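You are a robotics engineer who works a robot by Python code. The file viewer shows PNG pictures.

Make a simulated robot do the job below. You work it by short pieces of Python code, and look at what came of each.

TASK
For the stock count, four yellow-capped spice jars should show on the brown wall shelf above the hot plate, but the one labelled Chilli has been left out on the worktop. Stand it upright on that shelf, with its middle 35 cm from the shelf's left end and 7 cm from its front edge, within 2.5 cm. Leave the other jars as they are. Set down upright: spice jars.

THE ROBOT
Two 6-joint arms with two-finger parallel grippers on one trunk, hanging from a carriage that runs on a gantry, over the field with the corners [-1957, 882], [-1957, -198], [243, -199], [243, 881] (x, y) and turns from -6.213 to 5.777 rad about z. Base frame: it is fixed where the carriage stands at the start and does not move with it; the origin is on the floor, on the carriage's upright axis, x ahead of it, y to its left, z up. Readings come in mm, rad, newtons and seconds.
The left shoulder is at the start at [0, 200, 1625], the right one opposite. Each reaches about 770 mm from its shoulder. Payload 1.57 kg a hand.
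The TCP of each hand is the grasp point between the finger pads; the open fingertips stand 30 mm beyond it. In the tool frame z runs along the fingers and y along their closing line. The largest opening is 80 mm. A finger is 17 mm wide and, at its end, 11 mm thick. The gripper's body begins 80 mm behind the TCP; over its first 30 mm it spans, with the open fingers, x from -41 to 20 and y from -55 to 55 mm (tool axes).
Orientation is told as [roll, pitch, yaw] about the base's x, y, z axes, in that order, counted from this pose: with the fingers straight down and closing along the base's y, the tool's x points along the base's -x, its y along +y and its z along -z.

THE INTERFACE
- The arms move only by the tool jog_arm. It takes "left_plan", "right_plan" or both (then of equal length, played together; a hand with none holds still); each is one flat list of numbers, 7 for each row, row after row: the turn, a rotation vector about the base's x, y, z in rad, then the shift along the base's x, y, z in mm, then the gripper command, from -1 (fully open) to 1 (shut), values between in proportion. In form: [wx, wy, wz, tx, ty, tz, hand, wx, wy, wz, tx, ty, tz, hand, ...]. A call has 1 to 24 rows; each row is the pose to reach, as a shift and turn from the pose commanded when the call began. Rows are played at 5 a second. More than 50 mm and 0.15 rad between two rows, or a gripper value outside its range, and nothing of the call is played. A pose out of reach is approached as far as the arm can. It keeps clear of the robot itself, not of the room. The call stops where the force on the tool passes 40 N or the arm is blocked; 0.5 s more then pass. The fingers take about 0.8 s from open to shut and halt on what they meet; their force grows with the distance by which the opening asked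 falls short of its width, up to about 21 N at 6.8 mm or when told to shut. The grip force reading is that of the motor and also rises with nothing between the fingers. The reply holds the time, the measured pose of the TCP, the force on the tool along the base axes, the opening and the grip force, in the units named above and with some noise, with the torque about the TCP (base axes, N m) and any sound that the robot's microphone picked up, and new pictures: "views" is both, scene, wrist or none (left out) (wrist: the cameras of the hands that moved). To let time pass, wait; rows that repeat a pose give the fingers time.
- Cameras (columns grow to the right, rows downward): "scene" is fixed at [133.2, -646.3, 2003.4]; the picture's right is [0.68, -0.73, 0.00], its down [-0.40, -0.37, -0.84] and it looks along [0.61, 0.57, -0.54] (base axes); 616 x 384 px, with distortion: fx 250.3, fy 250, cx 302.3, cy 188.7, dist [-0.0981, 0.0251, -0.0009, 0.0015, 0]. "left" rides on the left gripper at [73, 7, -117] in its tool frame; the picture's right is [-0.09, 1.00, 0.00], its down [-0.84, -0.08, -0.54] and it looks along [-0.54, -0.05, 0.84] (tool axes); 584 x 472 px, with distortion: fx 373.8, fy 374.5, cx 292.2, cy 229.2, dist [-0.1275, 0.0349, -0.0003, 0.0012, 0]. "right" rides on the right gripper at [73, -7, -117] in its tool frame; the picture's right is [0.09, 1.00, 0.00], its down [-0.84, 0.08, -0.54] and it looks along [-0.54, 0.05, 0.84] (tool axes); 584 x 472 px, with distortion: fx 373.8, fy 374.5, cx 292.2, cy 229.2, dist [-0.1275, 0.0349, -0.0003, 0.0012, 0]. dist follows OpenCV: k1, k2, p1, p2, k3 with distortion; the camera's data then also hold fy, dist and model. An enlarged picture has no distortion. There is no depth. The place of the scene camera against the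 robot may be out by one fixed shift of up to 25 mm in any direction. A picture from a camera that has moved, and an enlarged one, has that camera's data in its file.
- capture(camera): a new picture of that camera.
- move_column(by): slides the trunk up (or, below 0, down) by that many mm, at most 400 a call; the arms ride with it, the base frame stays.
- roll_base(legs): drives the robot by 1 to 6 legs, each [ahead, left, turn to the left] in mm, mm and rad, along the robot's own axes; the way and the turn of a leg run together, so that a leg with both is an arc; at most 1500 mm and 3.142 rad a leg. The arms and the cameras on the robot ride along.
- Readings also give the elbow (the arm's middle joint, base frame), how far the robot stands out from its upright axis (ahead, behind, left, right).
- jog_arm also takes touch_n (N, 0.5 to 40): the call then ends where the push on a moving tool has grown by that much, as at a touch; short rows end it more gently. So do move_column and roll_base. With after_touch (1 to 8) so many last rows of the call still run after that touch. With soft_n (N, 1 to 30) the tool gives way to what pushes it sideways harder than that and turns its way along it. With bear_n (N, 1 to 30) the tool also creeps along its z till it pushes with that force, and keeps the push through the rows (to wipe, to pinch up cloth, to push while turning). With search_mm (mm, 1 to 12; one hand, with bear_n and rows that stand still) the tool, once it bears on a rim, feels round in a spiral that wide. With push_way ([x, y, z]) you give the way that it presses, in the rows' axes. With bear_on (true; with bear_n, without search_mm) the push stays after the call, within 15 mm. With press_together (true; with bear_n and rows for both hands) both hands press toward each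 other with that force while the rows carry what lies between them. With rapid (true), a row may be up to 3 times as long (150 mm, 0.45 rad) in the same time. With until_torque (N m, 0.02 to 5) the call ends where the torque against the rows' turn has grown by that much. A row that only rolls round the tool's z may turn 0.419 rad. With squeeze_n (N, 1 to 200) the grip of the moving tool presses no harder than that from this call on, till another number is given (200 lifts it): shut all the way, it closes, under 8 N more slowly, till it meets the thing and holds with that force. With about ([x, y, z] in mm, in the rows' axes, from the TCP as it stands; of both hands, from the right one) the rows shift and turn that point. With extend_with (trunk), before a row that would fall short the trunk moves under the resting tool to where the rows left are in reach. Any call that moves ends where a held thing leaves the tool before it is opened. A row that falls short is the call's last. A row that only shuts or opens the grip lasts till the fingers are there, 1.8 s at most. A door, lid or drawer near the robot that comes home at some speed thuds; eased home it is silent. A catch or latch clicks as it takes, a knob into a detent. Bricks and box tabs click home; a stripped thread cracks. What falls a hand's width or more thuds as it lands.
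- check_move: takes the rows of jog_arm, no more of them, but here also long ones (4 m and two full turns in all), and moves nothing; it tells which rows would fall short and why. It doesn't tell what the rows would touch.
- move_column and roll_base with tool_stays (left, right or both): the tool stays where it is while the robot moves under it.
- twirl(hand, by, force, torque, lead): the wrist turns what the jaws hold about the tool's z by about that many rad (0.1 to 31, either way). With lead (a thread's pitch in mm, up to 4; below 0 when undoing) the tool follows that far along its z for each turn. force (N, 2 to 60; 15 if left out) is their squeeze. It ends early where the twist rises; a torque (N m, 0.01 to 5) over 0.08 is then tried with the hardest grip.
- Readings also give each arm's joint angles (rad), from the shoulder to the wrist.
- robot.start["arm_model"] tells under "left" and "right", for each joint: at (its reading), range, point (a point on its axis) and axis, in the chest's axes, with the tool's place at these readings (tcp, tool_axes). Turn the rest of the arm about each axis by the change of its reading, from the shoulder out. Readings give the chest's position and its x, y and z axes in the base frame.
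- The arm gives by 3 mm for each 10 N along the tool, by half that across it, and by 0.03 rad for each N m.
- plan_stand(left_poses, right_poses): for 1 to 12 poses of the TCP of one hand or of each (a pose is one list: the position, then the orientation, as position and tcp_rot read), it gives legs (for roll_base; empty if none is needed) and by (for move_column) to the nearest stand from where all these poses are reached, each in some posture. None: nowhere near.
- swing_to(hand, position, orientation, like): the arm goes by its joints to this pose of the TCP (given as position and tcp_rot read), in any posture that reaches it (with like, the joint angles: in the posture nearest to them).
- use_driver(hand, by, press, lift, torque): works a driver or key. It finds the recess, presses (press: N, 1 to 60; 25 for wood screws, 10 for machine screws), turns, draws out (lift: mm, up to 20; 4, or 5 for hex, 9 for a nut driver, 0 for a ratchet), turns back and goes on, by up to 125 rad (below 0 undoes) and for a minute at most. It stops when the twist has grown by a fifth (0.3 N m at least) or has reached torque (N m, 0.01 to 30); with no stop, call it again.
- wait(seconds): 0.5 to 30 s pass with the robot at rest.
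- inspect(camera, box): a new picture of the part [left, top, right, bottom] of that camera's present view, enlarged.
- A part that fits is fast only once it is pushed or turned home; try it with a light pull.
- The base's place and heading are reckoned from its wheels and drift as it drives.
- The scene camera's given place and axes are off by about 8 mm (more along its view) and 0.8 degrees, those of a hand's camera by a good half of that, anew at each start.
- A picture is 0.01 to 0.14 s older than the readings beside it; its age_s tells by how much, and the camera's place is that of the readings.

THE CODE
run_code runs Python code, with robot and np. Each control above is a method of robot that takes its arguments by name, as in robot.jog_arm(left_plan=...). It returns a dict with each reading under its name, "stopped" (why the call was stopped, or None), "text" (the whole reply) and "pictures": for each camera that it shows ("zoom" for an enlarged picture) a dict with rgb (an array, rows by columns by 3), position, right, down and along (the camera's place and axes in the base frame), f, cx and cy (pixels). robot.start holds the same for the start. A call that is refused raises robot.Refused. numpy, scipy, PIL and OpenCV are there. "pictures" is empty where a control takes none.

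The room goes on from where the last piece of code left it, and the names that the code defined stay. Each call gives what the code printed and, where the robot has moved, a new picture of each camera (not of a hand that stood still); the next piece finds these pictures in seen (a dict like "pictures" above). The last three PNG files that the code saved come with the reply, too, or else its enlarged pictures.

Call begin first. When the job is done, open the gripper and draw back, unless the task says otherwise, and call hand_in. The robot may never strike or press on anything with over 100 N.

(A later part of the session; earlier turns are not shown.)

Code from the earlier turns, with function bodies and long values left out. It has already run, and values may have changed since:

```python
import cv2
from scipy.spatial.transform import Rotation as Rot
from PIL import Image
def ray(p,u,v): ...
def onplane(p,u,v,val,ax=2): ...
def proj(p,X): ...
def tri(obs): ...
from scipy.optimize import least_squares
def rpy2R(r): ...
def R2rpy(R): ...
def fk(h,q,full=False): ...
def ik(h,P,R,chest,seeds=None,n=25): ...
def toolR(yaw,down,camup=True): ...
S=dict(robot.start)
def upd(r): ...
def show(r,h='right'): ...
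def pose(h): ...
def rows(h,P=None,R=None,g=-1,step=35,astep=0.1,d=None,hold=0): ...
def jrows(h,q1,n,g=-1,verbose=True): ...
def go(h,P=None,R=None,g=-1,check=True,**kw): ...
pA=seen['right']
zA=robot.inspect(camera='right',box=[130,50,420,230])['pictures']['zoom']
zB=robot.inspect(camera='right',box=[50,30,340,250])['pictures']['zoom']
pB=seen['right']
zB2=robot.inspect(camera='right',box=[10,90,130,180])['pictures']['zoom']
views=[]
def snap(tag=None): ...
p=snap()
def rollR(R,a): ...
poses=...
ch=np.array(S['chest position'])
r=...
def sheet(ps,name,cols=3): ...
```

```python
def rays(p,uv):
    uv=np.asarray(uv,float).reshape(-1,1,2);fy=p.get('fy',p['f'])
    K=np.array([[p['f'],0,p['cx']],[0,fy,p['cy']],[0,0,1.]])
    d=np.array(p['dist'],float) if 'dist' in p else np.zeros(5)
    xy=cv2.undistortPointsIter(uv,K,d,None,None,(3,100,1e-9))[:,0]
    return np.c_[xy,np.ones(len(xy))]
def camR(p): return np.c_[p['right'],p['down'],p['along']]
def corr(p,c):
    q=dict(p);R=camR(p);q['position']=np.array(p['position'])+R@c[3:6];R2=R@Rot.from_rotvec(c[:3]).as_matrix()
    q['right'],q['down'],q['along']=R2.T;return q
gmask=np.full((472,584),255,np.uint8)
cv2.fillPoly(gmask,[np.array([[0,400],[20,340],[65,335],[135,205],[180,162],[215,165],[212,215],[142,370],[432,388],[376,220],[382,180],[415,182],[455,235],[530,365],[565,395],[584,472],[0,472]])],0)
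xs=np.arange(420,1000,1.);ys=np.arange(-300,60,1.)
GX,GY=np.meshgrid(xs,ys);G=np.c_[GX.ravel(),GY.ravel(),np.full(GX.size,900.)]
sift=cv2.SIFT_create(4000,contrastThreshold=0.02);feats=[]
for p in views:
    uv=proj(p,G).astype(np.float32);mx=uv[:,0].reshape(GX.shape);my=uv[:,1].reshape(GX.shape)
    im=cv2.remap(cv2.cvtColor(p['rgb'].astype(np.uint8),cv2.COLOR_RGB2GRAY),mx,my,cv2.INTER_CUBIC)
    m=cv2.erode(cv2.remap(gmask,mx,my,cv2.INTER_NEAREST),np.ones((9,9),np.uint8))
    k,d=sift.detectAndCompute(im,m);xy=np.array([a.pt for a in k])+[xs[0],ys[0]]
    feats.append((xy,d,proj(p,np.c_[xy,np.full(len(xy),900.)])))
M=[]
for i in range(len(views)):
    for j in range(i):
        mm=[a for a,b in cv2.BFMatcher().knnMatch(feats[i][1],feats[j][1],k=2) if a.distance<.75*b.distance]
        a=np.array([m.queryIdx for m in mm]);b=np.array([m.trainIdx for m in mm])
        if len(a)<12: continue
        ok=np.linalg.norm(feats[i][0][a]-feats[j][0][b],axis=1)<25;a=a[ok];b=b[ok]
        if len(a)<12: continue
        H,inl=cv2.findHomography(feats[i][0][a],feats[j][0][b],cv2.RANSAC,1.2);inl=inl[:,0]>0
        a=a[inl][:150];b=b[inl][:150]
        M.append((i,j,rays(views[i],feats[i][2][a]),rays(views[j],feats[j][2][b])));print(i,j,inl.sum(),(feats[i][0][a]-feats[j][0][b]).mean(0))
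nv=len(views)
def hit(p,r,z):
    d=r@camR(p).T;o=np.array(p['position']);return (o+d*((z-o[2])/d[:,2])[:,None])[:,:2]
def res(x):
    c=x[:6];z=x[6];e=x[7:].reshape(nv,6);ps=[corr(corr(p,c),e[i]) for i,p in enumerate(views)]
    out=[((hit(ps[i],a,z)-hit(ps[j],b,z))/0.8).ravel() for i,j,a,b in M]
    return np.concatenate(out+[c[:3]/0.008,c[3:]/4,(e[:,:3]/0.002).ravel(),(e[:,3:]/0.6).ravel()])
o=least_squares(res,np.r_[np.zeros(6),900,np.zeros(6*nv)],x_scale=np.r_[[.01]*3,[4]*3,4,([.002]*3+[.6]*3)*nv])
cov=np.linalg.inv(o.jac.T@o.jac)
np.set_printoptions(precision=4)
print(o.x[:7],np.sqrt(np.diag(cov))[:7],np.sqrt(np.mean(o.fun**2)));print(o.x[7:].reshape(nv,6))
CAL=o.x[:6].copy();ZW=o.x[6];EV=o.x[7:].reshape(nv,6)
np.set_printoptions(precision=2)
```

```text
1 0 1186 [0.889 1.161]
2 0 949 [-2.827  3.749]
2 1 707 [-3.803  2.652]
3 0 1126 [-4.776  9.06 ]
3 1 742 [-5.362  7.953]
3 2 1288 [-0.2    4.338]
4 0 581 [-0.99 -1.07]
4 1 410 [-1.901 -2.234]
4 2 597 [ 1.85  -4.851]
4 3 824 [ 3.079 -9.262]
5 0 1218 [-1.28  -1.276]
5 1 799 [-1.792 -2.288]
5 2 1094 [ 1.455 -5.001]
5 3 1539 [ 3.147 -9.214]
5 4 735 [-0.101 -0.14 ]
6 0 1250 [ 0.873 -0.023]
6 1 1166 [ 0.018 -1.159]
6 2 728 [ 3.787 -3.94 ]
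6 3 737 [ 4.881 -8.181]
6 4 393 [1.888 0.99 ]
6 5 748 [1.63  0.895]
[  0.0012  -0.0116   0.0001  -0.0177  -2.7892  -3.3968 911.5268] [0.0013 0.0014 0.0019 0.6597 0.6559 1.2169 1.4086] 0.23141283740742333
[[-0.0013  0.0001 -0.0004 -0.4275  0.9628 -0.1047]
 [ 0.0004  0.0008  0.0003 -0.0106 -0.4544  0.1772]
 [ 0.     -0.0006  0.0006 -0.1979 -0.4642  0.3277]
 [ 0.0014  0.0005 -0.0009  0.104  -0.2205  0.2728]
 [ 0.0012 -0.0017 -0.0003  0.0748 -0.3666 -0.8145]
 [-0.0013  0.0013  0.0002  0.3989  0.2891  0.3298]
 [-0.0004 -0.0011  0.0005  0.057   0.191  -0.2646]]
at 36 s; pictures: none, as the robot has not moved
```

```python
def yellow(p,near,rad=45):
    hsv=cv2.cvtColor(p['rgb'].astype(np.uint8),cv2.COLOR_RGB2HSV)
    m=((hsv[...,0]>=17)&(hsv[...,0]<=32)&(hsv[...,1]>130)&(hsv[...,2]>120)).astype(np.uint8)
    n,lab,st,ce=cv2.connectedComponentsWithStats(m)
    c=[i for i in range(1,n) if np.linalg.norm(ce[i]-near)<rad and st[i,4]>60]
    i=max(c,key=lambda i:st[i,4]);return np.argwhere(lab==i)[:,::-1].astype(float)
ang=np.linspace(0,2*np.pi,16,endpoint=False);DIR=np.c_[np.cos(ang),np.sin(ang)]
th=np.linspace(0,2*np.pi,72)
def cyl(x,y,z,r,h): return np.vstack([np.c_[x+r*np.cos(th),y+r*np.sin(th),np.full(72,zz)] for zz in (z,z-h)])
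obs=[]
for i in (0,1,2,3,5,6):
    p=corr(corr(views[i],CAL),EV[i]);pts=yellow(p,proj(p,[570,-280,1005])[0]);obs.append((p,(pts@DIR.T).max(0)+.4))
f=lambda x:np.concatenate([(proj(p,cyl(*x))@DIR.T).max(0)-s for p,s in obs])
o=least_squares(f,[570,-280,1010,20,18]);print(o.x,np.sqrt(np.mean(o.fun**2)))
JAR=o.x.copy()
p=corr(corr(views[1],CAL),EV[1]);im=cv2.resize(p['rgb'].astype(np.uint8)[190:330,260:380],None,fx=5,fy=5,interpolation=cv2.INTER_CUBIC)
for q in proj(p,np.vstack([cyl(*JAR),cyl(JAR[0],JAR[1],ZW+70,22,70)])): cv2.circle(im,tuple(((q-[260,190]+.5)*5).astype(int).tolist()),1,(0,255,255),-1)
Image.fromarray(im).save('fit.png')
```

```text
[ 569.3  -279.03 1012.02   18.74   16.54] 0.7355246271211142
at 36 s; pictures: fit.png
```

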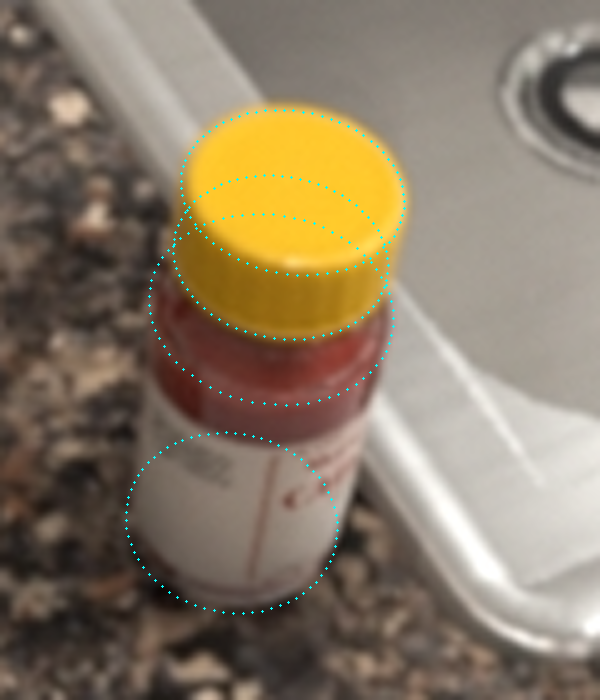

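```python
RG=toolR(-0.2,0.25);PG=np.array([569.3,-279,961]);
for ch in ([0,-150,1300],[0,-150,1250],[-30,-180,1275]):
    print('chest',ch)
    for P in (PG-100*RG[:,2]+[0,0,100],PG-100*RG[:,2],PG,PG+[0,0,120]):
        for q in ik('right',P,RG,np.array(ch),seeds=[S['right_joint angles']]): print('  ',P,q.round(2),(fk('right',q,True)[2][[3,5]]+ch).round(0).tolist())
for ch in ([200,280,1625],[200,330,1625],[170,330,1625]):
    print('chest',ch)
    for P in ([700,270,1760],[860,245,1730],[860,245,1670],[740,270,1700]):
        for q in ik('right',np.array(P),RG,np.array(ch),seeds=[[-.3,1.3,0,1.2,2.6,1.2,.2]]): print('  ',P,q.round(2),(fk('right',q,True)[2][[3,5]]+ch).round(0).tolist())
```

```text
chest [0, -150, 1300]
   [ 474.34 -259.75 1085.74] [-0.47  0.21  0.    2.09  2.42  1.16  0.53] [[84.0, -307.0, 1010.0], [261.0, -216.0, 1141.0]]
   [ 474.34 -259.75  985.74] [-0.47  0.08  0.    1.8   2.23  0.87  0.89] [[52.0, -323.0, 1001.0], [261.0, -216.0, 1041.0]]
   [ 569.3 -279.   961. ] [-0.31  0.35  0.    1.31  2.18  0.61  1.01] [[130.0, -308.0, 1027.0], [356.0, -236.0, 1017.0]]
   [ 569.3 -279.  1081. ] [-0.31  0.43  0.    1.7   2.52  0.95  0.53] [[150.0, -302.0, 1039.0], [356.0, -236.0, 1137.0]]
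chest [0, -150, 1250]
   [ 474.34 -259.75 1085.74] [-0.47  0.32  0.    2.19  2.47  1.31  0.39] [[112.0, -292.0, 972.0], [261.0, -216.0, 1141.0]]
   [ 474.34 -259.75  985.74] [-0.47  0.13  0.    1.96  2.35  1.01  0.7 ] [[64.0, -317.0, 954.0], [261.0, -216.0, 1041.0]]
   [ 569.3 -279.   961. ] [-0.31  0.36  0.    1.51  2.37  0.75  0.76] [[132.0, -307.0, 979.0], [356.0, -236.0, 1017.0]]
   [ 569.3 -279.  1081. ] [-0.31  0.51  0.    1.8   2.58  1.1   0.42] [[169.0, -295.0, 1002.0], [356.0, -236.0, 1137.0]]
chest [-30, -180, 1275]
   [ 474.34 -259.75 1085.74] [-0.51  0.37  0.    1.96  2.4   1.2   0.53] [[92.0, -311.0, 1004.0], [261.0, -216.0, 1141.0]]
   [ 474.34 -259.75  985.74] [-0.51  0.23  0.    1.71  2.24  0.93  0.86] [[59.0, -330.0, 988.0], [261.0, -216.0, 1041.0]]
   [ 569.3 -279.   961. ] [-0.36  0.5   0.    1.18  2.15  0.66  1.04] [[133.0, -319.0, 1025.0], [356.0, -236.0, 1017.0]]
   [ 569.3 -279.  1081. ] [-0.36  0.58  0.    1.55  2.47  0.97  0.58] [[152.0, -312.0, 1040.0], [356.0, -236.0, 1137.0]]
chest [200, 280, 1625]
   [700, 270, 1760] [-0.68  1.34  0.    1.66  2.28  1.73  0.11] [[435.0, 271.0, 1588.0], [486.0, 313.0, 1816.0]]
   [860, 245, 1730] [-0.44  1.51  0.    0.86  2.47  1.19  0.46] [[476.0, 209.0, 1641.0], [646.0, 288.0, 1786.0]]
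   [860, 245, 1670] [-0.44  1.33  0.    1.03  2.47  1.18  0.47] [[474.0, 208.0, 1584.0], [646.0, 288.0, 1726.0]]
   [740, 270, 1700] [-0.62  1.19  0.    1.62  2.35  1.59  0.24] [[439.0, 251.0, 1544.0], [526.0, 313.0, 1756.0]]
chest [200, 330, 1625]
   [700, 270, 1760] [-0.57  1.32  0.    1.8   2.38  1.81  0.01] [[454.0, 293.0, 1581.0], [486.0, 313.0, 1816.0]]
   [860, 245, 1730] [-0.34  1.44  0.    1.05  2.59  1.26  0.33] [[487.0, 232.0, 1619.0], [646.0, 288.0, 1786.0]]
   [860, 245, 1670] [-0.34  1.26  0.    1.19  2.58  1.23  0.35] [[482.0, 230.0, 1565.0], [646.0, 288.0, 1726.0]]
   [740, 270, 1700] [-0.51  1.16  0.    1.77  2.45  1.65  0.14] [[454.0, 272.0, 1533.0], [526.0, 313.0, 1756.0]]
chest [170, 330, 1625]
   [700, 270, 1760] [-0.52  1.34  0.    1.68  2.43  1.72  0.09] [[432.0, 282.0, 1587.0], [486.0, 313.0, 1816.0]]
   [860, 245, 1730] [-0.32  1.56  0.    0.73  2.57  1.08  0.44] [[458.0, 226.0, 1655.0], [646.0, 288.0, 1786.0]]
   [860, 245, 1670] [-0.32  1.36  0.    0.93  2.57  1.08  0.44] [[458.0, 226.0, 1595.0], [646.0, 288.0, 1726.0]]
   [740, 270, 1700] [-0.47  1.19  0.    1.63  2.49  1.56  0.2 ] [[431.0, 264.0, 1544.0], [526.0, 313.0, 1756.0]]
at 36 s; pictures: none, as the robot has not moved
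```

```python
r=go('right',[474,-110,1236],RG)
r=upd(robot.roll_base(legs=[[0,-150,0]]));show(r)
r=upd(robot.move_column(by=-150));show(r)
robot.wait(seconds=.5)
p=corr(snap(),CAL)
def fitjar(ps,x0):
    ob=[(p,(yellow(p,proj(p,[x0[0],x0[1],x0[2]-8])[0],70)@DIR.T).max(0)+.4) for p in ps]
    o=least_squares(lambda x:np.concatenate([(proj(p,cyl(x[0],x[1],x0[2],x[2],x[3]))@DIR.T).max(0)-s for p,s in ob]),[x0[0],x0[1],19,17])
    return o.x,np.sqrt(np.mean(o.fun**2))
print(fitjar([p],JAR))
```

```text
stopped None | {'position': [471.9, -108.6, 1237.6], 'tcp_rot': [0.011, 1.317, 2.947], 'contact_force': [-0.3, -1.1, -0.3], 'ft_torque': [-0.01, -0.01, 0.03], 'grip_width': 80.0, 'grip_force': 0.0, 'joint angles': [-0.482, 0.26, 0.0, 2.147, 2.436, 1.251, 0.463], 'elbow': [97.5, -149.9, 1139.6]} base [2.0, -0.0, 0.0] chest [0.9, 1.4, 1425.8]
stopped None | {'position': [473.1, -256.0, 1236.5], 'tcp_rot': [0.018, 1.32, 2.959], 'contact_force': [0.7, -0.2, 0.0], 'ft_torque': [0.02, -0.02, 0.01], 'grip_width': 80.0, 'grip_force': 0.1, 'joint angles': [-0.48, 0.257, 0.0, 2.149, 2.436, 1.246, 0.463], 'elbow': [96.5, -298.3, 1140.6]} base [-0.4, -150.1, 0.007] chest [1.1, -151.4, 1425.6]
stopped None | {'position': [473.2, -257.4, 1087.7], 'tcp_rot': [0.016, 1.32, 2.959], 'contact_force': [0.3, 0.0, 0.1], 'ft_torque': [0.01, -0.02, -0.03], 'grip_width': 80.0, 'grip_force': 0.1, 'joint angles': [-0.48, 0.258, 0.0, 2.149, 2.436, 1.246, 0.461], 'elbow': [96.6, -299.0, 988.3]} base [-0.4, -150.6, 0.007] chest [0.3, -151.3, 1275.1]
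(array([ 569.14, -279.43,   18.99,   17.98]), np.float64(0.5020000642364841))
at 42 s; pictures: scene, right, left
```

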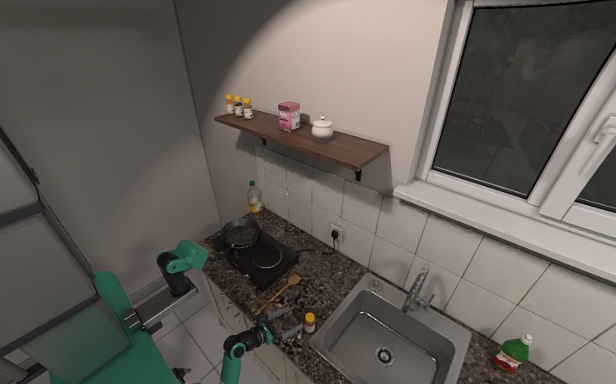

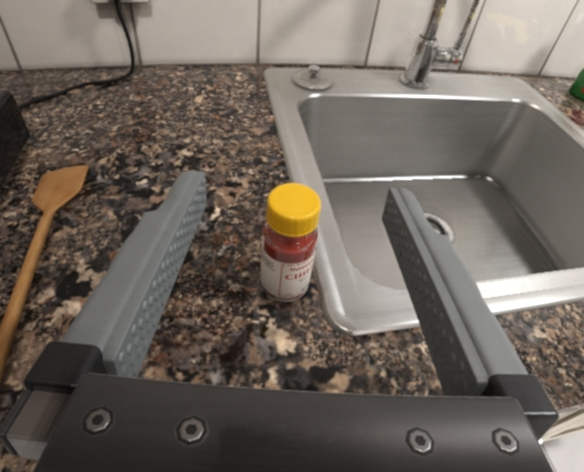

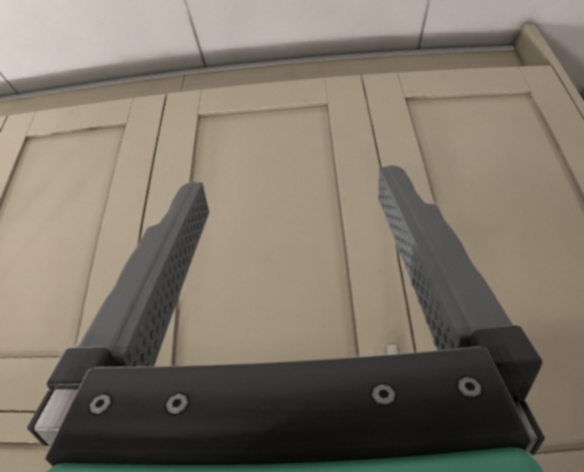

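```python
PG=np.array([569.2,-279.3,962.])
r=go('right',PG-80*RG[:,2],RG,step=20,hold=2,touch_n=8)
r=upd(robot.wait(seconds=.5));show(r)
p=corr(snap(),CAL);print(fitjar([p],JAR))
P,R=pose('right');print('jar in tool',R.T@(PG-P),'rot err',Rot.from_matrix(R@RG.T).as_rotvec())
```

```text
stopped None | {'position': [493.5, -261.2, 982.4], 'tcp_rot': [0.018, 1.32, 2.959], 'contact_force': [-0.2, -0.7, 0.1], 'mean force': [-0.54, -0.06, 0.38], 'ft_torque': [0.03, 0.05, 0.03], 'grip_width': 80.0, 'grip_force': 0.0, 'joint angles': [-0.438, 0.147, 0.0, 1.806, 2.297, 0.894, 0.794], 'elbow': [71.7, -315.4, 979.7]} base [-0.4, -150.6, 0.007] chest [0.2, -151.3, 1275.1]
stopped None | {'position': [493.5, -261.2, 982.4], 'tcp_rot': [0.016, 1.32, 2.959], 'contact_force': [0.1, 0.3, -0.6], 'mean force': [-0.25, 0.24, -0.22], 'ft_torque': [0.01, 0.0, 0.0], 'grip_width': 80.0, 'grip_force': 0.0, 'joint angles': [-0.436, 0.147, 0.0, 1.806, 2.299, 0.894, 0.792], 'elbow': [71.7, -315.4, 979.7]} base [-0.4, -150.6, 0.007] chest [0.3, -151.3, 1275.1]
(array([ 567.78, -279.19,   18.82,   16.59]), np.float64(0.6790099647995617))
jar in tool [-0.47  2.77 80.41] rot err [-0.  0.  0.]
at 48 s; pictures: scene, right
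```

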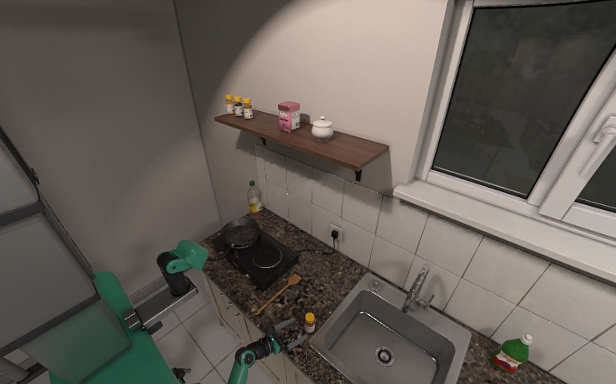

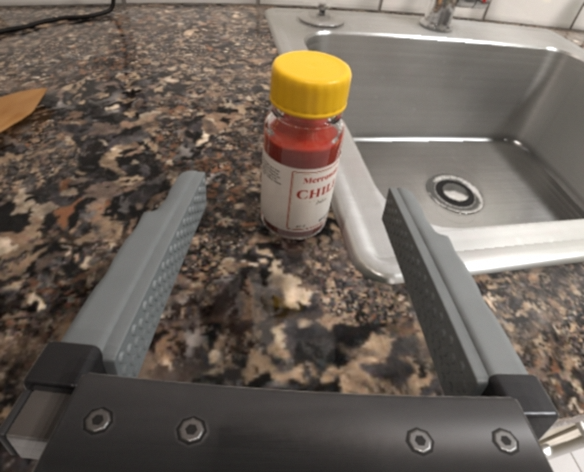

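```python
PG=np.array([568.6,-279.3,961.])
r=go('right',PG,None,step=15,hold=2,touch_n=5)
r=upd(robot.wait(seconds=.5));show(r)
P,R=pose('right');print('jar in tool',R.T@(PG-P))
p=corr(snap(),CAL);print(fitjar([p],JAR))
```

```text
stopped None | {'position': [568.3, -280.9, 958.2], 'tcp_rot': [0.018, 1.32, 2.959], 'contact_force': [-0.7, 0.1, 0.6], 'mean force': [0.27, -0.17, 0.18], 'ft_torque': [0.02, 0.01, 0.0], 'grip_width': 80.0, 'grip_force': 0.0, 'joint angles': [-0.304, 0.342, 0.0, 1.424, 2.281, 0.675, 0.871], 'elbow': [131.9, -306.3, 1000.0]} base [-0.4, -150.6, 0.007] chest [0.2, -151.3, 1275.1]
stopped None | {'position': [568.2, -280.8, 958.2], 'tcp_rot': [0.016, 1.32, 2.959], 'contact_force': [-0.3, 0.2, 0.7], 'mean force': [0.16, -0.06, -0.44], 'ft_torque': [-0.02, 0.02, 0.03], 'grip_width': 80.0, 'grip_force': 0.1, 'joint angles': [-0.304, 0.342, 0.0, 1.426, 2.283, 0.675, 0.869], 'elbow': [131.9, -306.3, 1000.0]} base [-0.4, -150.6, 0.007] chest [0.3, -151.3, 1275.1]
jar in tool [ 2.74 -1.54 -0.6 ]
(array([ 569.94, -279.75,   19.01,   16.97]), np.float64(1.0206600367861223))
at 52 s; pictures: scene, right
```

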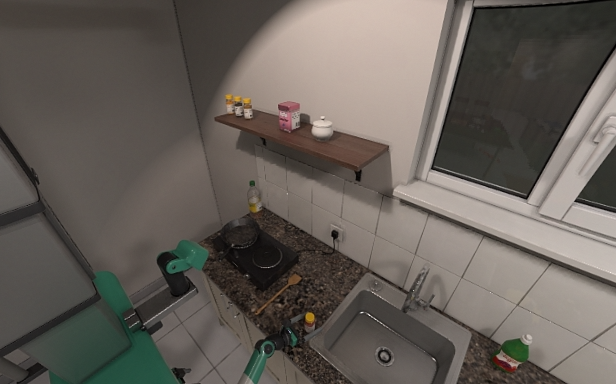

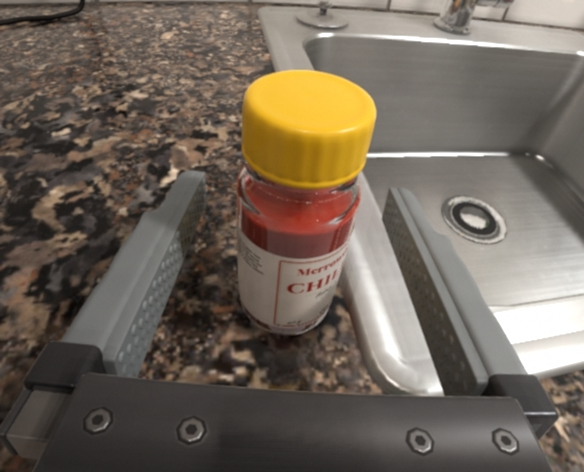

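```python
pre=views[-1]
pl=[]
for g in (-0.7,-0.45,-0.3,-0.2,-0.1,0.0,0.1,0.3,1,1): pl+=[0,0,0,0.8,1.0,2.0,g]
r=upd(robot.jog_arm(right_plan=pl));show(r)
r=upd(robot.wait(seconds=1));show(r)
PGR,RGR=pose('right');held0=snap()
```

```text
stopped None | {'position': [569.5, -279.9, 959.7], 'tcp_rot': [0.016, 1.32, 2.958], 'contact_force': [-0.5, -0.2, 0.6], 'mean force': [0.0, 0.08, 0.05], 'ft_torque': [-0.01, 0.01, 0.03], 'grip_width': 42.0, 'grip_force': 21.0, 'joint angles': [-0.305, 0.346, 0.0, 1.428, 2.286, 0.681, 0.864], 'elbow': [131.6, -308.6, 1002.9]} base [-0.4, -150.6, 0.007] chest [0.3, -151.3, 1275.1]
stopped None | {'position': [569.5, -279.9, 959.7], 'tcp_rot': [0.016, 1.32, 2.958], 'contact_force': [0.0, 0.0, -0.6], 'mean force': [0.05, 0.21, -0.32], 'ft_torque': [0.01, -0.01, -0.02], 'grip_width': 42.0, 'grip_force': 20.2, 'joint angles': [-0.305, 0.346, 0.0, 1.428, 2.286, 0.681, 0.864], 'elbow': [131.6, -308.6, 1002.9]} base [-0.4, -150.6, 0.007] chest [0.3, -151.3, 1275.1]
at 55 s; pictures: scene, right
```

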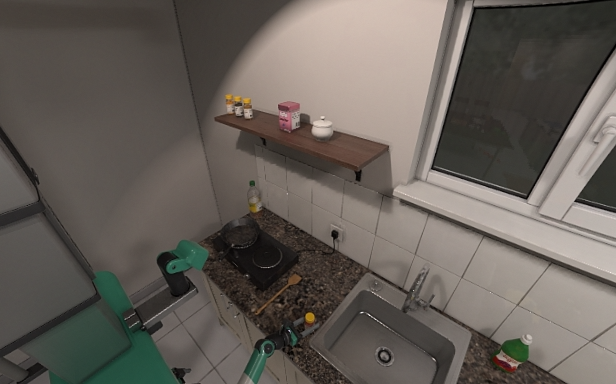

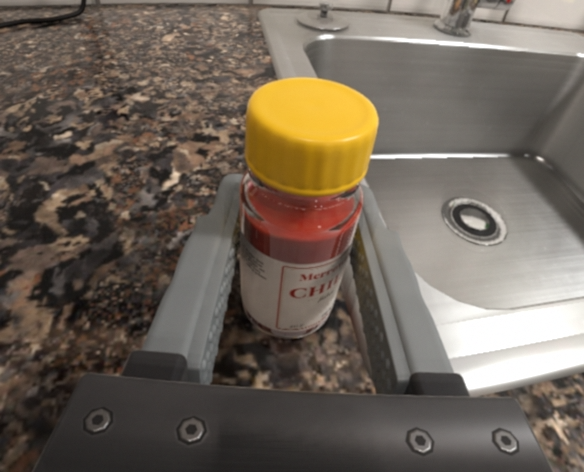

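```python
r=go('right',d=[0,0,120],g=1,step=15,hold=1)
r=upd(robot.wait(seconds=1));show(r)
held1=snap()
for p in (held0,held1):
    y=yellow(p,np.array([310,130]),70);print(y.mean(0),len(y))
```

```text
stopped None | {'position': [568.8, -280.8, 1081.4], 'tcp_rot': [0.016, 1.318, 2.961], 'contact_force': [-0.2, -0.2, -1.7], 'ft_torque': [-0.03, 0.02, 0.02], 'grip_width': 42.0, 'grip_force': 20.3, 'joint angles': [-0.304, 0.463, 0.0, 1.773, 2.559, 1.033, 0.459], 'elbow': [160.4, -299.5, 1017.5]} base [-0.4, -150.6, 0.007] chest [0.2, -151.3, 1275.0]
stopped None | {'position': [568.8, -280.8, 1081.2], 'tcp_rot': [0.016, 1.321, 2.959], 'contact_force': [-0.5, 0.1, -2.6], 'mean force': [-0.15, 0.08, -1.42], 'ft_torque': [0.0, 0.0, 0.03], 'grip_width': 42.0, 'grip_force': 20.3, 'joint angles': [-0.304, 0.461, 0.0, 1.773, 2.557, 1.031, 0.461], 'elbow': [160.4, -299.5, 1017.5]} base [-0.4, -150.6, 0.007] chest [0.2, -151.3, 1275.1]
[309.51 135.34] 12887
[309.2  135.69] 12975
at 58 s; pictures: scene, right
```

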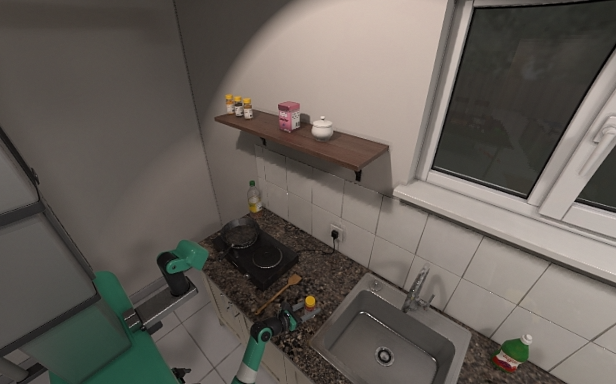

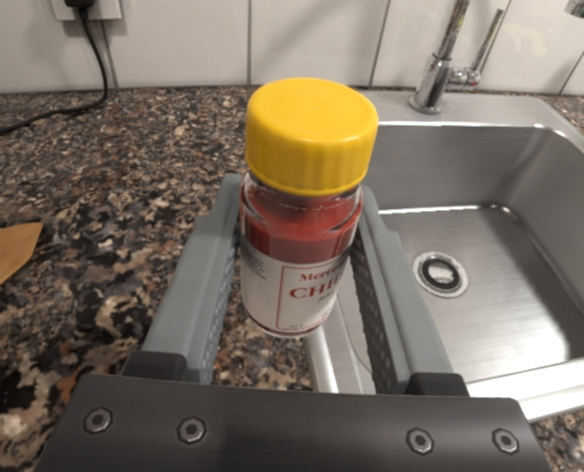

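```python
r=upd(robot.move_column(by=350));show(r)
r=go('right',[560,-250,1760],None,g=1,step=25,hold=1)
zz=robot.inspect(camera='scene',box=[170,190,310,310])
```

```text
stopped None | {'position': [568.1, -280.5, 1432.4], 'tcp_rot': [0.016, 1.321, 2.959], 'contact_force': [-0.2, 0.2, -1.0], 'ft_torque': [-0.03, 0.02, 0.0], 'grip_width': 42.0, 'grip_force': 20.6, 'joint angles': [-0.304, 0.464, 0.0, 1.775, 2.559, 1.035, 0.457], 'elbow': [159.9, -300.5, 1368.4]} base [-0.4, -150.6, 0.007] chest [-0.2, -151.7, 1623.7]
stopped None | {'position': [560.4, -249.5, 1758.2], 'tcp_rot': [-0.005, 1.32, 2.936], 'contact_force': [-0.1, -0.5, -1.8], 'ft_torque': [-0.01, -0.02, -0.01], 'grip_width': 42.0, 'grip_force': 21.0, 'joint angles': [-0.391, 1.34, 0.0, 1.637, 2.56, 1.684, 0.094], 'elbow': [281.7, -232.4, 1585.4]} base [-0.4, -150.6, 0.007] chest [-0.2, -151.7, 1623.7]
at 66 s; pictures: scene, right, left, 089_zoom.png
```

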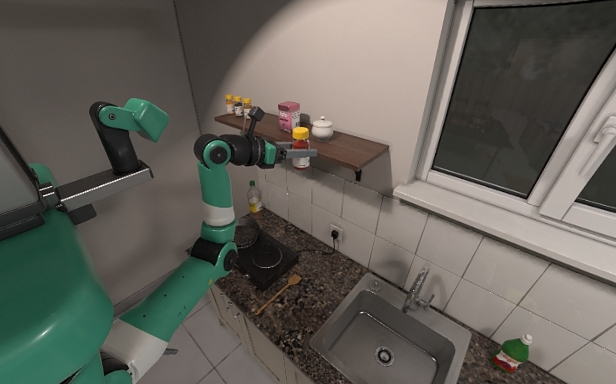

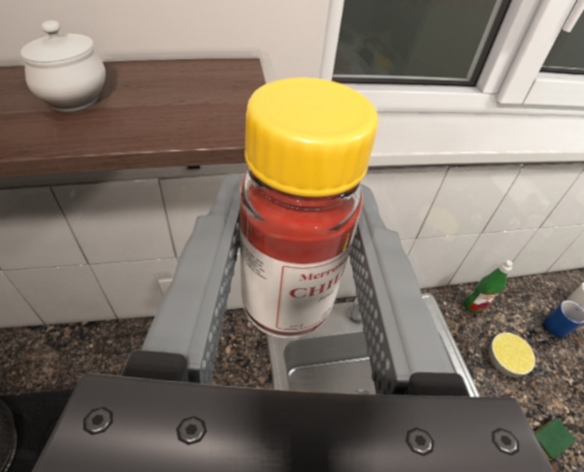

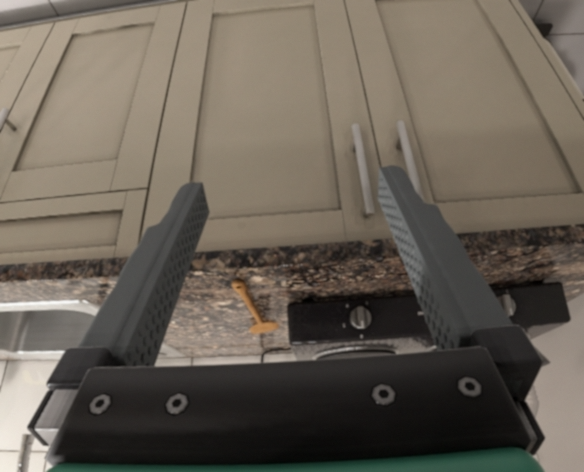

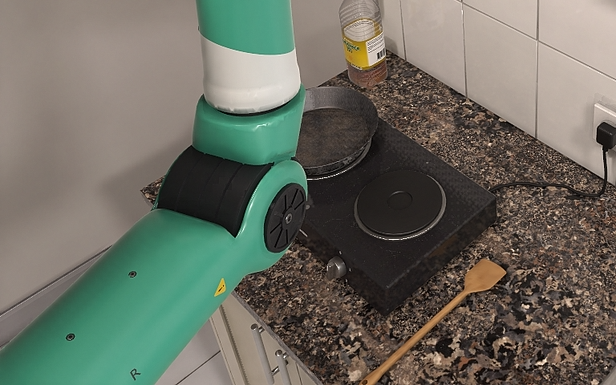

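```python
sv=[]
def ssnap():
    upd(robot.wait(seconds=.6));p=robot.capture(camera='right')['pictures']['right'];sv.append(p);return p
def base_to(x,y):
    bx,by,h=S['robot x, y, heading'];d=np.array([x-bx,y-by]);c,s=np.cos(h),np.sin(h)
    r=upd(robot.roll_base(legs=[[float(c*d[0]+s*d[1]),float(-s*d[0]+c*d[1]),0]]));show(r);return r
ssnap()
base_to(0,120);ssnap()
base_to(0,360);ssnap()
base_to(0,560);ssnap()
sheet(sv,'sv.png',2)
```

```text
stopped None | {'position': [559.9, 19.3, 1758.4], 'tcp_rot': [-0.008, 1.324, 2.936], 'contact_force': [-0.2, -0.2, -1.4], 'ft_torque': [-0.01, -0.01, -0.01], 'grip_width': 42.0, 'grip_force': 20.5, 'joint angles': [-0.391, 1.339, 0.0, 1.641, 2.562, 1.682, 0.094], 'elbow': [281.7, 35.7, 1586.0]} base [0.0, 115.9, 0.009] chest [-0.3, 115.6, 1623.1]
stopped None | {'position': [560.2, 261.5, 1757.2], 'tcp_rot': [-0.008, 1.323, 2.928], 'contact_force': [0.8, 0.3, -1.1], 'ft_torque': [0.0, 0.03, 0.03], 'grip_width': 42.0, 'grip_force': 20.6, 'joint angles': [-0.391, 1.339, 0.0, 1.641, 2.562, 1.682, 0.094], 'elbow': [279.4, 277.8, 1587.4]} base [2.6, 361.6, 0.006] chest [0.4, 362.1, 1623.5]
stopped None | {'position': [557.8, 452.8, 1758.3], 'tcp_rot': [-0.008, 1.323, 2.928], 'contact_force': [-0.6, -0.3, -2.0], 'ft_torque': [-0.02, -0.02, 0.01], 'grip_width': 42.0, 'grip_force': 20.7, 'joint angles': [-0.391, 1.339, 0.0, 1.641, 2.562, 1.682, 0.094], 'elbow': [275.2, 471.1, 1586.3]} base [-1.4, 550.2, 0.005] chest [-1.4, 554.9, 1623.4]
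at 74 s; pictures: scene, right, left, sv.png
```

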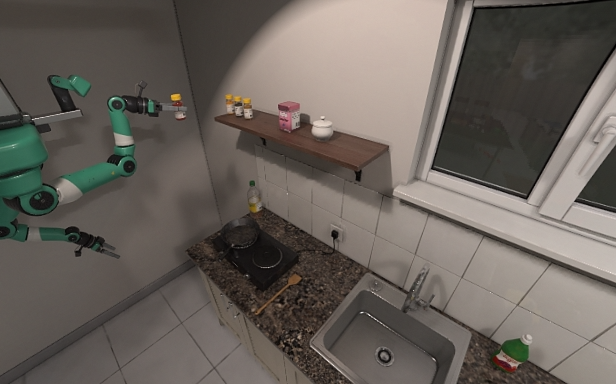

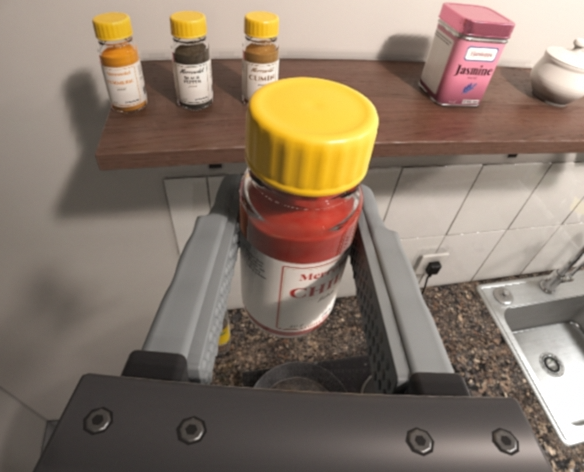

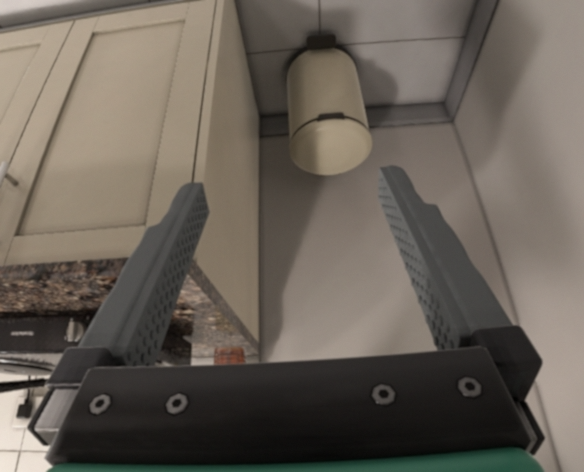

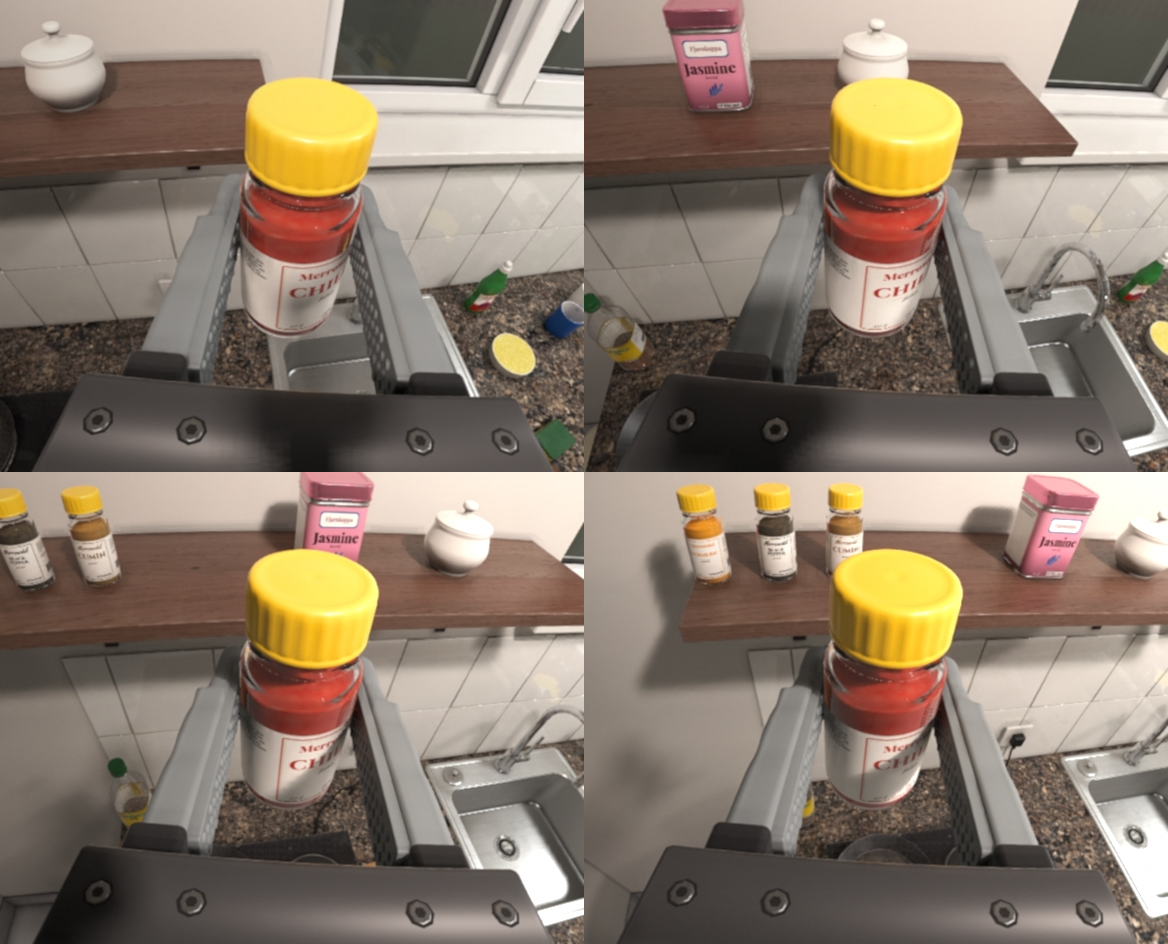

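```python
zC=robot.inspect(camera='right',box=[70,95,190,185])['pictures']['zoom']
C=lambda p:corr(p,CAL)
s0,s1,s2,s3=[C(p) for p in sv]
print('FL',tri([(C(zB2),77,204),(s3,96,156)]))
print('knob',tri([(C(pA),188,122),(C(zA),129,115),(C(pB),518,123),(s0,51,26),(s1,877-584,23),(s2,470,506-472)]))
print('BR',tri([(C(pA),337,154),(C(zA),428,217),(s0,259,59),(s1,1003-584,63),(s2,531,534-472)]))
print('cumin',tri([(C(zB),233,81),(s2,81,492-472),(s3,261,17)]))
print('pepper',tri([(C(zB),140,67),(s3,188,17)]))
print('turm',tri([(C(zB),55,54),(s3,111,18)]))
for z in (1620,1625,1630):
    print(z,'FL',onplane(C(zB2),77,204,z),onplane(s3,96,156,z),'FR',onplane(s1,1077-584,143,z))
```

```text
FL (array([ 801.73,  609.95, 1626.27]), [0.0, 0.0])
knob (array([ 919.93,  -42.43, 1718.32]), [1.0, 0.5, 1.5, 0.9, 1.7, 2.4])
BR (array([1044.48, -288.57, 1627.08]), [2.0, 2.0, 3.5, 2.9, 8.3])
cumin (array([ 903.25,  427.5 , 1729.62]), [1.2, 1.4, 0.4])
pepper (array([ 901.3 ,  506.9 , 1730.39]), [0.2, 0.2])
turm (array([ 902.69,  587.59, 1730.18]), [0.3, 0.3])
1620 FL [ 813.57  627.5  1620.  ] [ 810.74  613.4  1620.  ] FR [ 812.7  -297.37 1620.  ]
1625 FL [ 804.07  613.44 1625.  ] [ 803.6   610.65 1625.  ] FR [ 805.54 -290.31 1625.  ]
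1630 FL [ 794.56  599.38 1630.  ] [ 796.46  607.91 1630.  ] FR [ 798.38 -283.24 1630.  ]
at 74 s; pictures: 103_zoom.png
```

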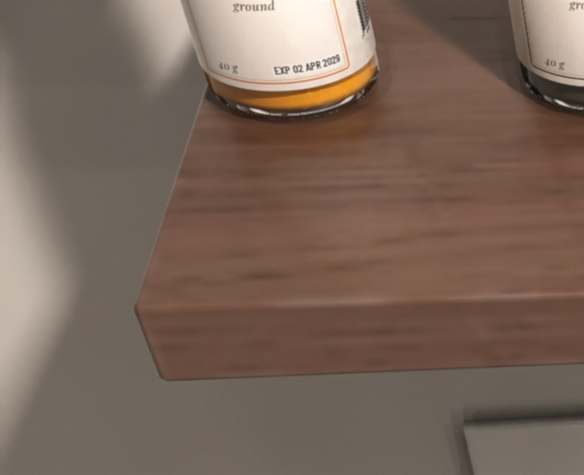

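```python
print('FL',tri([(C(zB2),77,204),(C(zC),136,307)]))
base_to(0,360)
base_to(205,345)
ssnap()
for nm,X in dict(FL=[802,610,1626.5],T=[872,260,1626.5],edge=[802,400,1626.5],cumin=[903,427.5,1729.6]).items(): print(nm,proj(C(sv[-1]),X))
```

```text
FL (array([ 802.95,  611.03, 1626.42]), [0.7, 0.7])
stopped None | {'position': [558.5, 259.2, 1757.4], 'tcp_rot': [-0.006, 1.323, 2.933], 'contact_force': [0.3, -0.2, -2.2], 'ft_torque': [0.01, 0.02, 0.04], 'grip_width': 42.0, 'grip_force': 20.7, 'joint angles': [-0.389, 1.339, 0.0, 1.641, 2.564, 1.682, 0.094], 'elbow': [279.4, 277.6, 1585.3]} base [-2.7, 364.0, 0.003] chest [-0.1, 360.2, 1624.1]
stopped None | {'position': [762.1, 239.8, 1757.7], 'tcp_rot': [-0.008, 1.323, 2.926], 'contact_force': [0.8, 0.2, -1.3], 'ft_torque': [0.02, 0.0, 0.01], 'grip_width': 42.0, 'grip_force': 21.0, 'joint angles': [-0.391, 1.339, 0.0, 1.641, 2.562, 1.682, 0.094], 'elbow': [483.1, 258.4, 1585.1]} base [201.4, 339.7, 0.003] chest [202.2, 341.3, 1624.3]
FL [[-421.4   397.51]]
T [[235.4  243.65]]
edge [[ 39.19 337.36]]
cumin [[-23.87 125.3 ]]
at 78 s; pictures: scene, right, left
```

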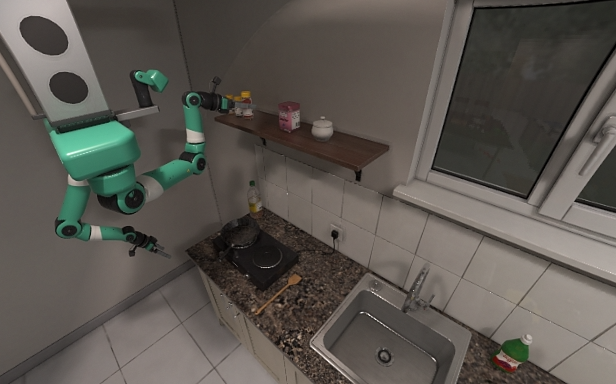

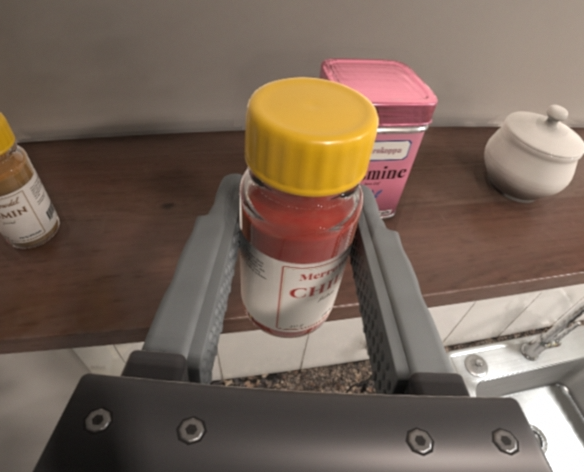

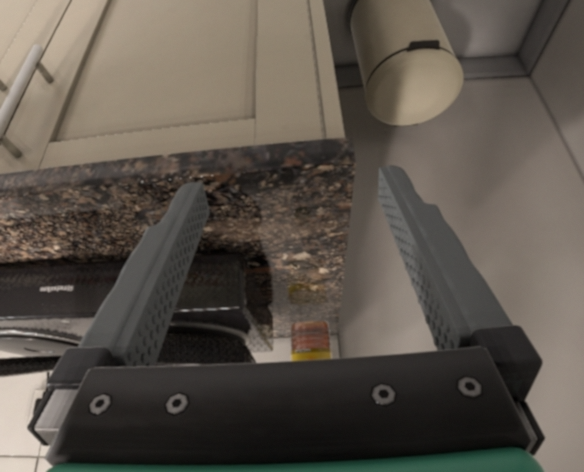

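```python
s4=C(sv[-1]);ZS=1626.5
print('knob',onplane(s4,557,109,1718.3),'edge',onplane(s4,10,341,ZS),onplane(s4,130,329,ZS),onplane(s4,500,283,ZS),'back',onplane(s4,120,139,ZS), 'tin',onplane(s4,325,61,1752))
def RY(a): return Rot.from_rotvec([0,0,a]).as_matrix()@RGR
r=go('right',[720,470,1770],RY(0.3),g=1,step=25,hold=1)
s5=C(ssnap());print(proj(s5,[802.5,610.5,ZS]))
```

```text
knob [ 928.24  -47.65 1718.3 ] edge [ 801.    419.65 1626.5 ] [ 802.49  338.07 1626.5 ] [ 804.82   46.83 1626.5 ] back [1035.28  375.73 1626.5 ] tin [ 934.94  186.35 1752.  ]
stopped None | {'position': [719.1, 470.7, 1768.0], 'tcp_rot': [0.012, 1.317, -3.027], 'contact_force': [-1.1, -0.7, -1.6], 'ft_torque': [-0.01, 0.01, 0.01], 'grip_width': 42.0, 'grip_force': 21.2, 'joint angles': [-0.794, 1.452, 0.0, 1.288, 2.475, 1.508, 0.25], 'elbow': [416.5, 357.5, 1623.4]} base [206.4, 343.6, -0.002] chest [204.2, 341.3, 1624.5]
[[127.29 246.66]]
at 81 s; pictures: scene, right
```

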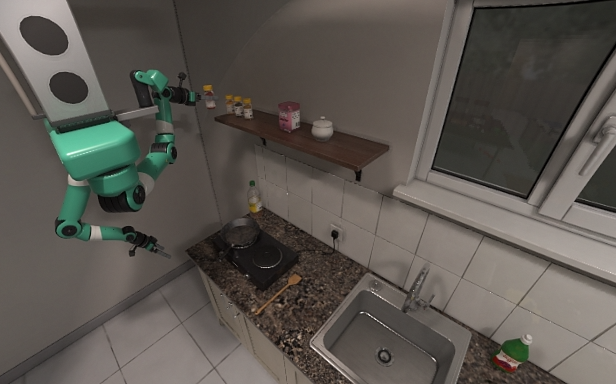

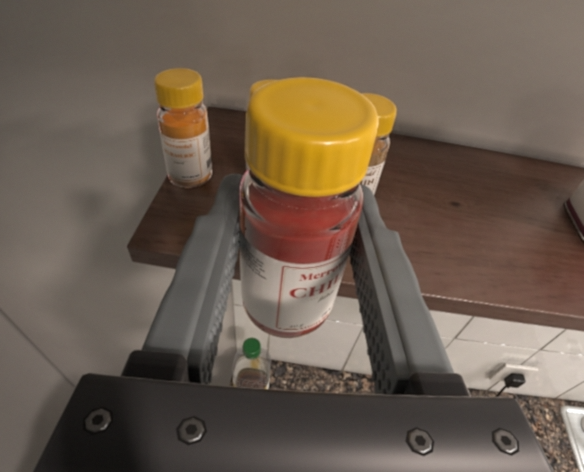

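```python
print('FL',onplane(s5,127.5,246,ZS),'edge',onplane(s5,430,294,ZS),onplane(s5,570,316,ZS))
print('tin base corners: s3',onplane(s3,419,86,ZS),onplane(s3,437,105,ZS),onplane(s3,478,104,ZS),' s5',onplane(s5,564,205,ZS),' pB',onplane(C(pB),318,160,ZS),onplane(C(pB),372,171,ZS))
RP=RY(0.04)
r=go('right',[760,275,1740],RP,g=1,step=25,hold=1)
p=ssnap();y=yellow(p,np.array([310,130]),70);print(y.mean(0),len(y))
```

```text
FL [ 803.21  610.64 1626.5 ] edge [ 804.04  356.09 1626.5 ] [ 802.17  231.57 1626.5 ]
tin base corners: s3 [ 948.19  182.79 1626.5 ] [ 891.44  180.42 1626.5 ] [ 896.55  109.65 1626.5 ]  s5 [ 953.06  179.7  1626.5 ]  pB [ 898.34  181.94 1626.5 ] [ 901.23  109.43 1626.5 ]
stopped None | {'position': [760.9, 273.4, 1740.8], 'tcp_rot': [0.002, 1.323, 2.987], 'contact_force': [0.6, 0.7, -1.6], 'ft_torque': [-0.03, -0.02, 0.02], 'grip_width': 42.0, 'grip_force': 21.0, 'joint angles': [-0.449, 1.292, 0.0, 1.651, 2.553, 1.656, 0.113], 'elbow': [474.4, 271.2, 1574.4]} base [206.4, 343.6, -0.002] chest [204.1, 341.3, 1624.5]
[312.5  135.62] 12262
at 84 s; pictures: scene, right
```

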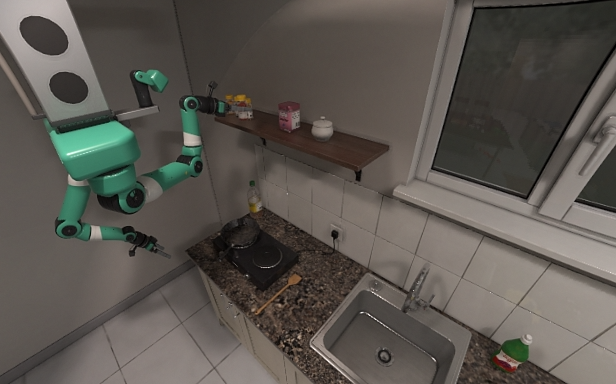

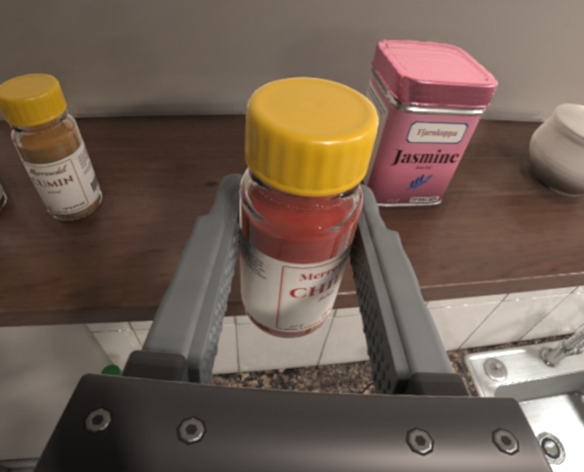

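```python
T=np.array([873,260.7,1700.])
r=go('right',[790,268,1712],RP,g=1,step=15)
r=go('right',T,RP,g=1,step=12,hold=2,touch_n=5)
r=upd(robot.wait(seconds=1));show(r)
P,R=pose('right');print('tilt vs grasp',(R@RGR.T)[:,2],P-T)
```

```text
stopped None | {'position': [790.6, 266.4, 1712.9], 'tcp_rot': [0.026, 1.326, 3.008], 'contact_force': [0.0, 0.7, -2.5], 'ft_torque': [0.03, -0.01, 0.0], 'grip_width': 42.0, 'grip_force': 21.0, 'joint angles': [-0.407, 1.236, 0.0, 1.58, 2.592, 1.539, 0.168], 'elbow': [476.9, 257.8, 1556.1]} base [206.4, 343.6, -0.002] chest [204.2, 341.3, 1624.5]
stopped None | {'position': [872.7, 261.7, 1699.6], 'tcp_rot': [0.007, 1.317, 2.985], 'contact_force': [-0.4, 0.6, -1.3], 'mean force': [0.65, -0.12, -1.22], 'ft_torque': [0.04, -0.04, 0.02], 'grip_width': 42.0, 'grip_force': 20.6, 'joint angles': [-0.328, 1.374, 0.0, 1.077, 2.634, 1.21, 0.325], 'elbow': [491.8, 240.2, 1594.0]} base [206.4, 343.6, -0.002] chest [204.1, 341.3, 1624.5]
stopped None | {'position': [872.7, 261.9, 1699.1], 'tcp_rot': [0.007, 1.317, 2.987], 'contact_force': [0.8, 0.1, -0.4], 'mean force': [-0.02, 0.01, -1.37], 'ft_torque': [0.01, 0.02, -0.01], 'grip_width': 42.0, 'grip_force': 20.6, 'joint angles': [-0.328, 1.372, 0.0, 1.077, 2.634, 1.21, 0.325], 'elbow': [490.1, 240.7, 1597.0]} base [206.4, 343.6, -0.002] chest [204.1, 341.3, 1624.5]
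tilt vs grasp [ 0. -0.  1.] [-0.3  1.2 -0.9]
at 91 s; pictures: scene, right
```

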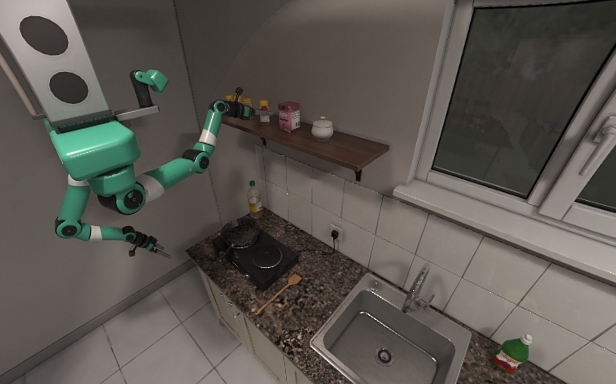

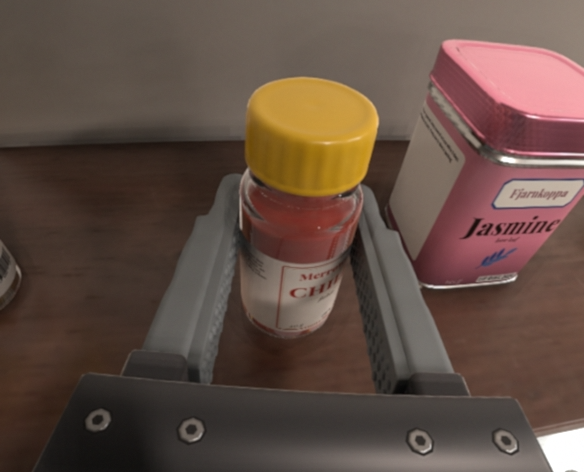

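```python
r=go('right',d=[0,-0.5,-14],g=1,step=4,touch_n=3)
r=go('right',d=[0,0,-20],g=1,step=1,touch_n=2.5)
print(r['text'][:400])
r=upd(robot.wait(seconds=1));show(r)
```

```text
stopped None | {'position': [871.3, 262.4, 1686.0], 'tcp_rot': [0.007, 1.317, 2.987], 'contact_force': [0.2, 1.2, -2.4], 'ft_torque': [0.03, 0.04, 0.01], 'grip_width': 42.0, 'grip_force': 20.8, 'joint angles': [-0.33, 1.326, 0.0, 1.121, 2.632, 1.208, 0.326], 'elbow': [489.0, 239.8, 1583.1]} base [206.4, 343.6, -0.002] chest [204.1, 341.3, 1624.5]
stopped stopped in row 10 (right hand): the force on the tool changed by as much as was asked; the commanded pose now lies on the row's line, as far along as the tool got | {'position': [870.3, 262.6, 1680.7], 'tcp_rot': [0.007, 1.319, 2.987], 'contact_force': [0.0, 0.9, -0.4], 'ft_torque': [0.01, -0.03, -0.01], 'grip_width': 42.0, 'grip_force': 20.9, 'joint angles': [-0.328, 1.312, 0.0, 1.129, 2.63, 1.201, 0.33], 'elbow': [488.6, 239.9, 1580.0]} base [206.4, 343.6, -0.002] chest [204.2, 341.3, 1624.5]
clock: 94.6
left_position: [302.5, 542.1, 1029.7]
left_tcp_rot: [0.0, -0.501, 0.001]
left_contact_force: [-1.3, -0.1, -1.0]
left_ft_torque: [0.0, 0.0, 0.01]
left_grip_width: 79.9
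left_grip_force: 0.0
left_joint angles: [-0.079, -0.773, 0.0, 1.768, -0.079, -0.497, 0.138]
left_elbow: [15.8, 556.9, 1380.9]
right_position: [870.3, 262.6, 1680.7]
right_tcp_rot: [0.007, 1.319, 2.987]
right_contact_force
stopped None | {'position': [870.3, 262.6, 1680.7], 'tcp_rot': [0.007, 1.319, 2.987], 'contact_force': [0.4, 0.2, 0.7], 'mean force': [0.31, 0.35, 0.26], 'ft_torque': [-0.01, 0.0, 0.0], 'grip_width': 42.0, 'grip_force': 20.7, 'joint angles': [-0.328, 1.312, 0.0, 1.127, 2.63, 1.201, 0.33], 'elbow': [488.6, 239.9, 1580.0]} base [206.4, 343.6, -0.002] chest [204.2, 341.3, 1624.5]
at 96 s; pictures: scene, right
```

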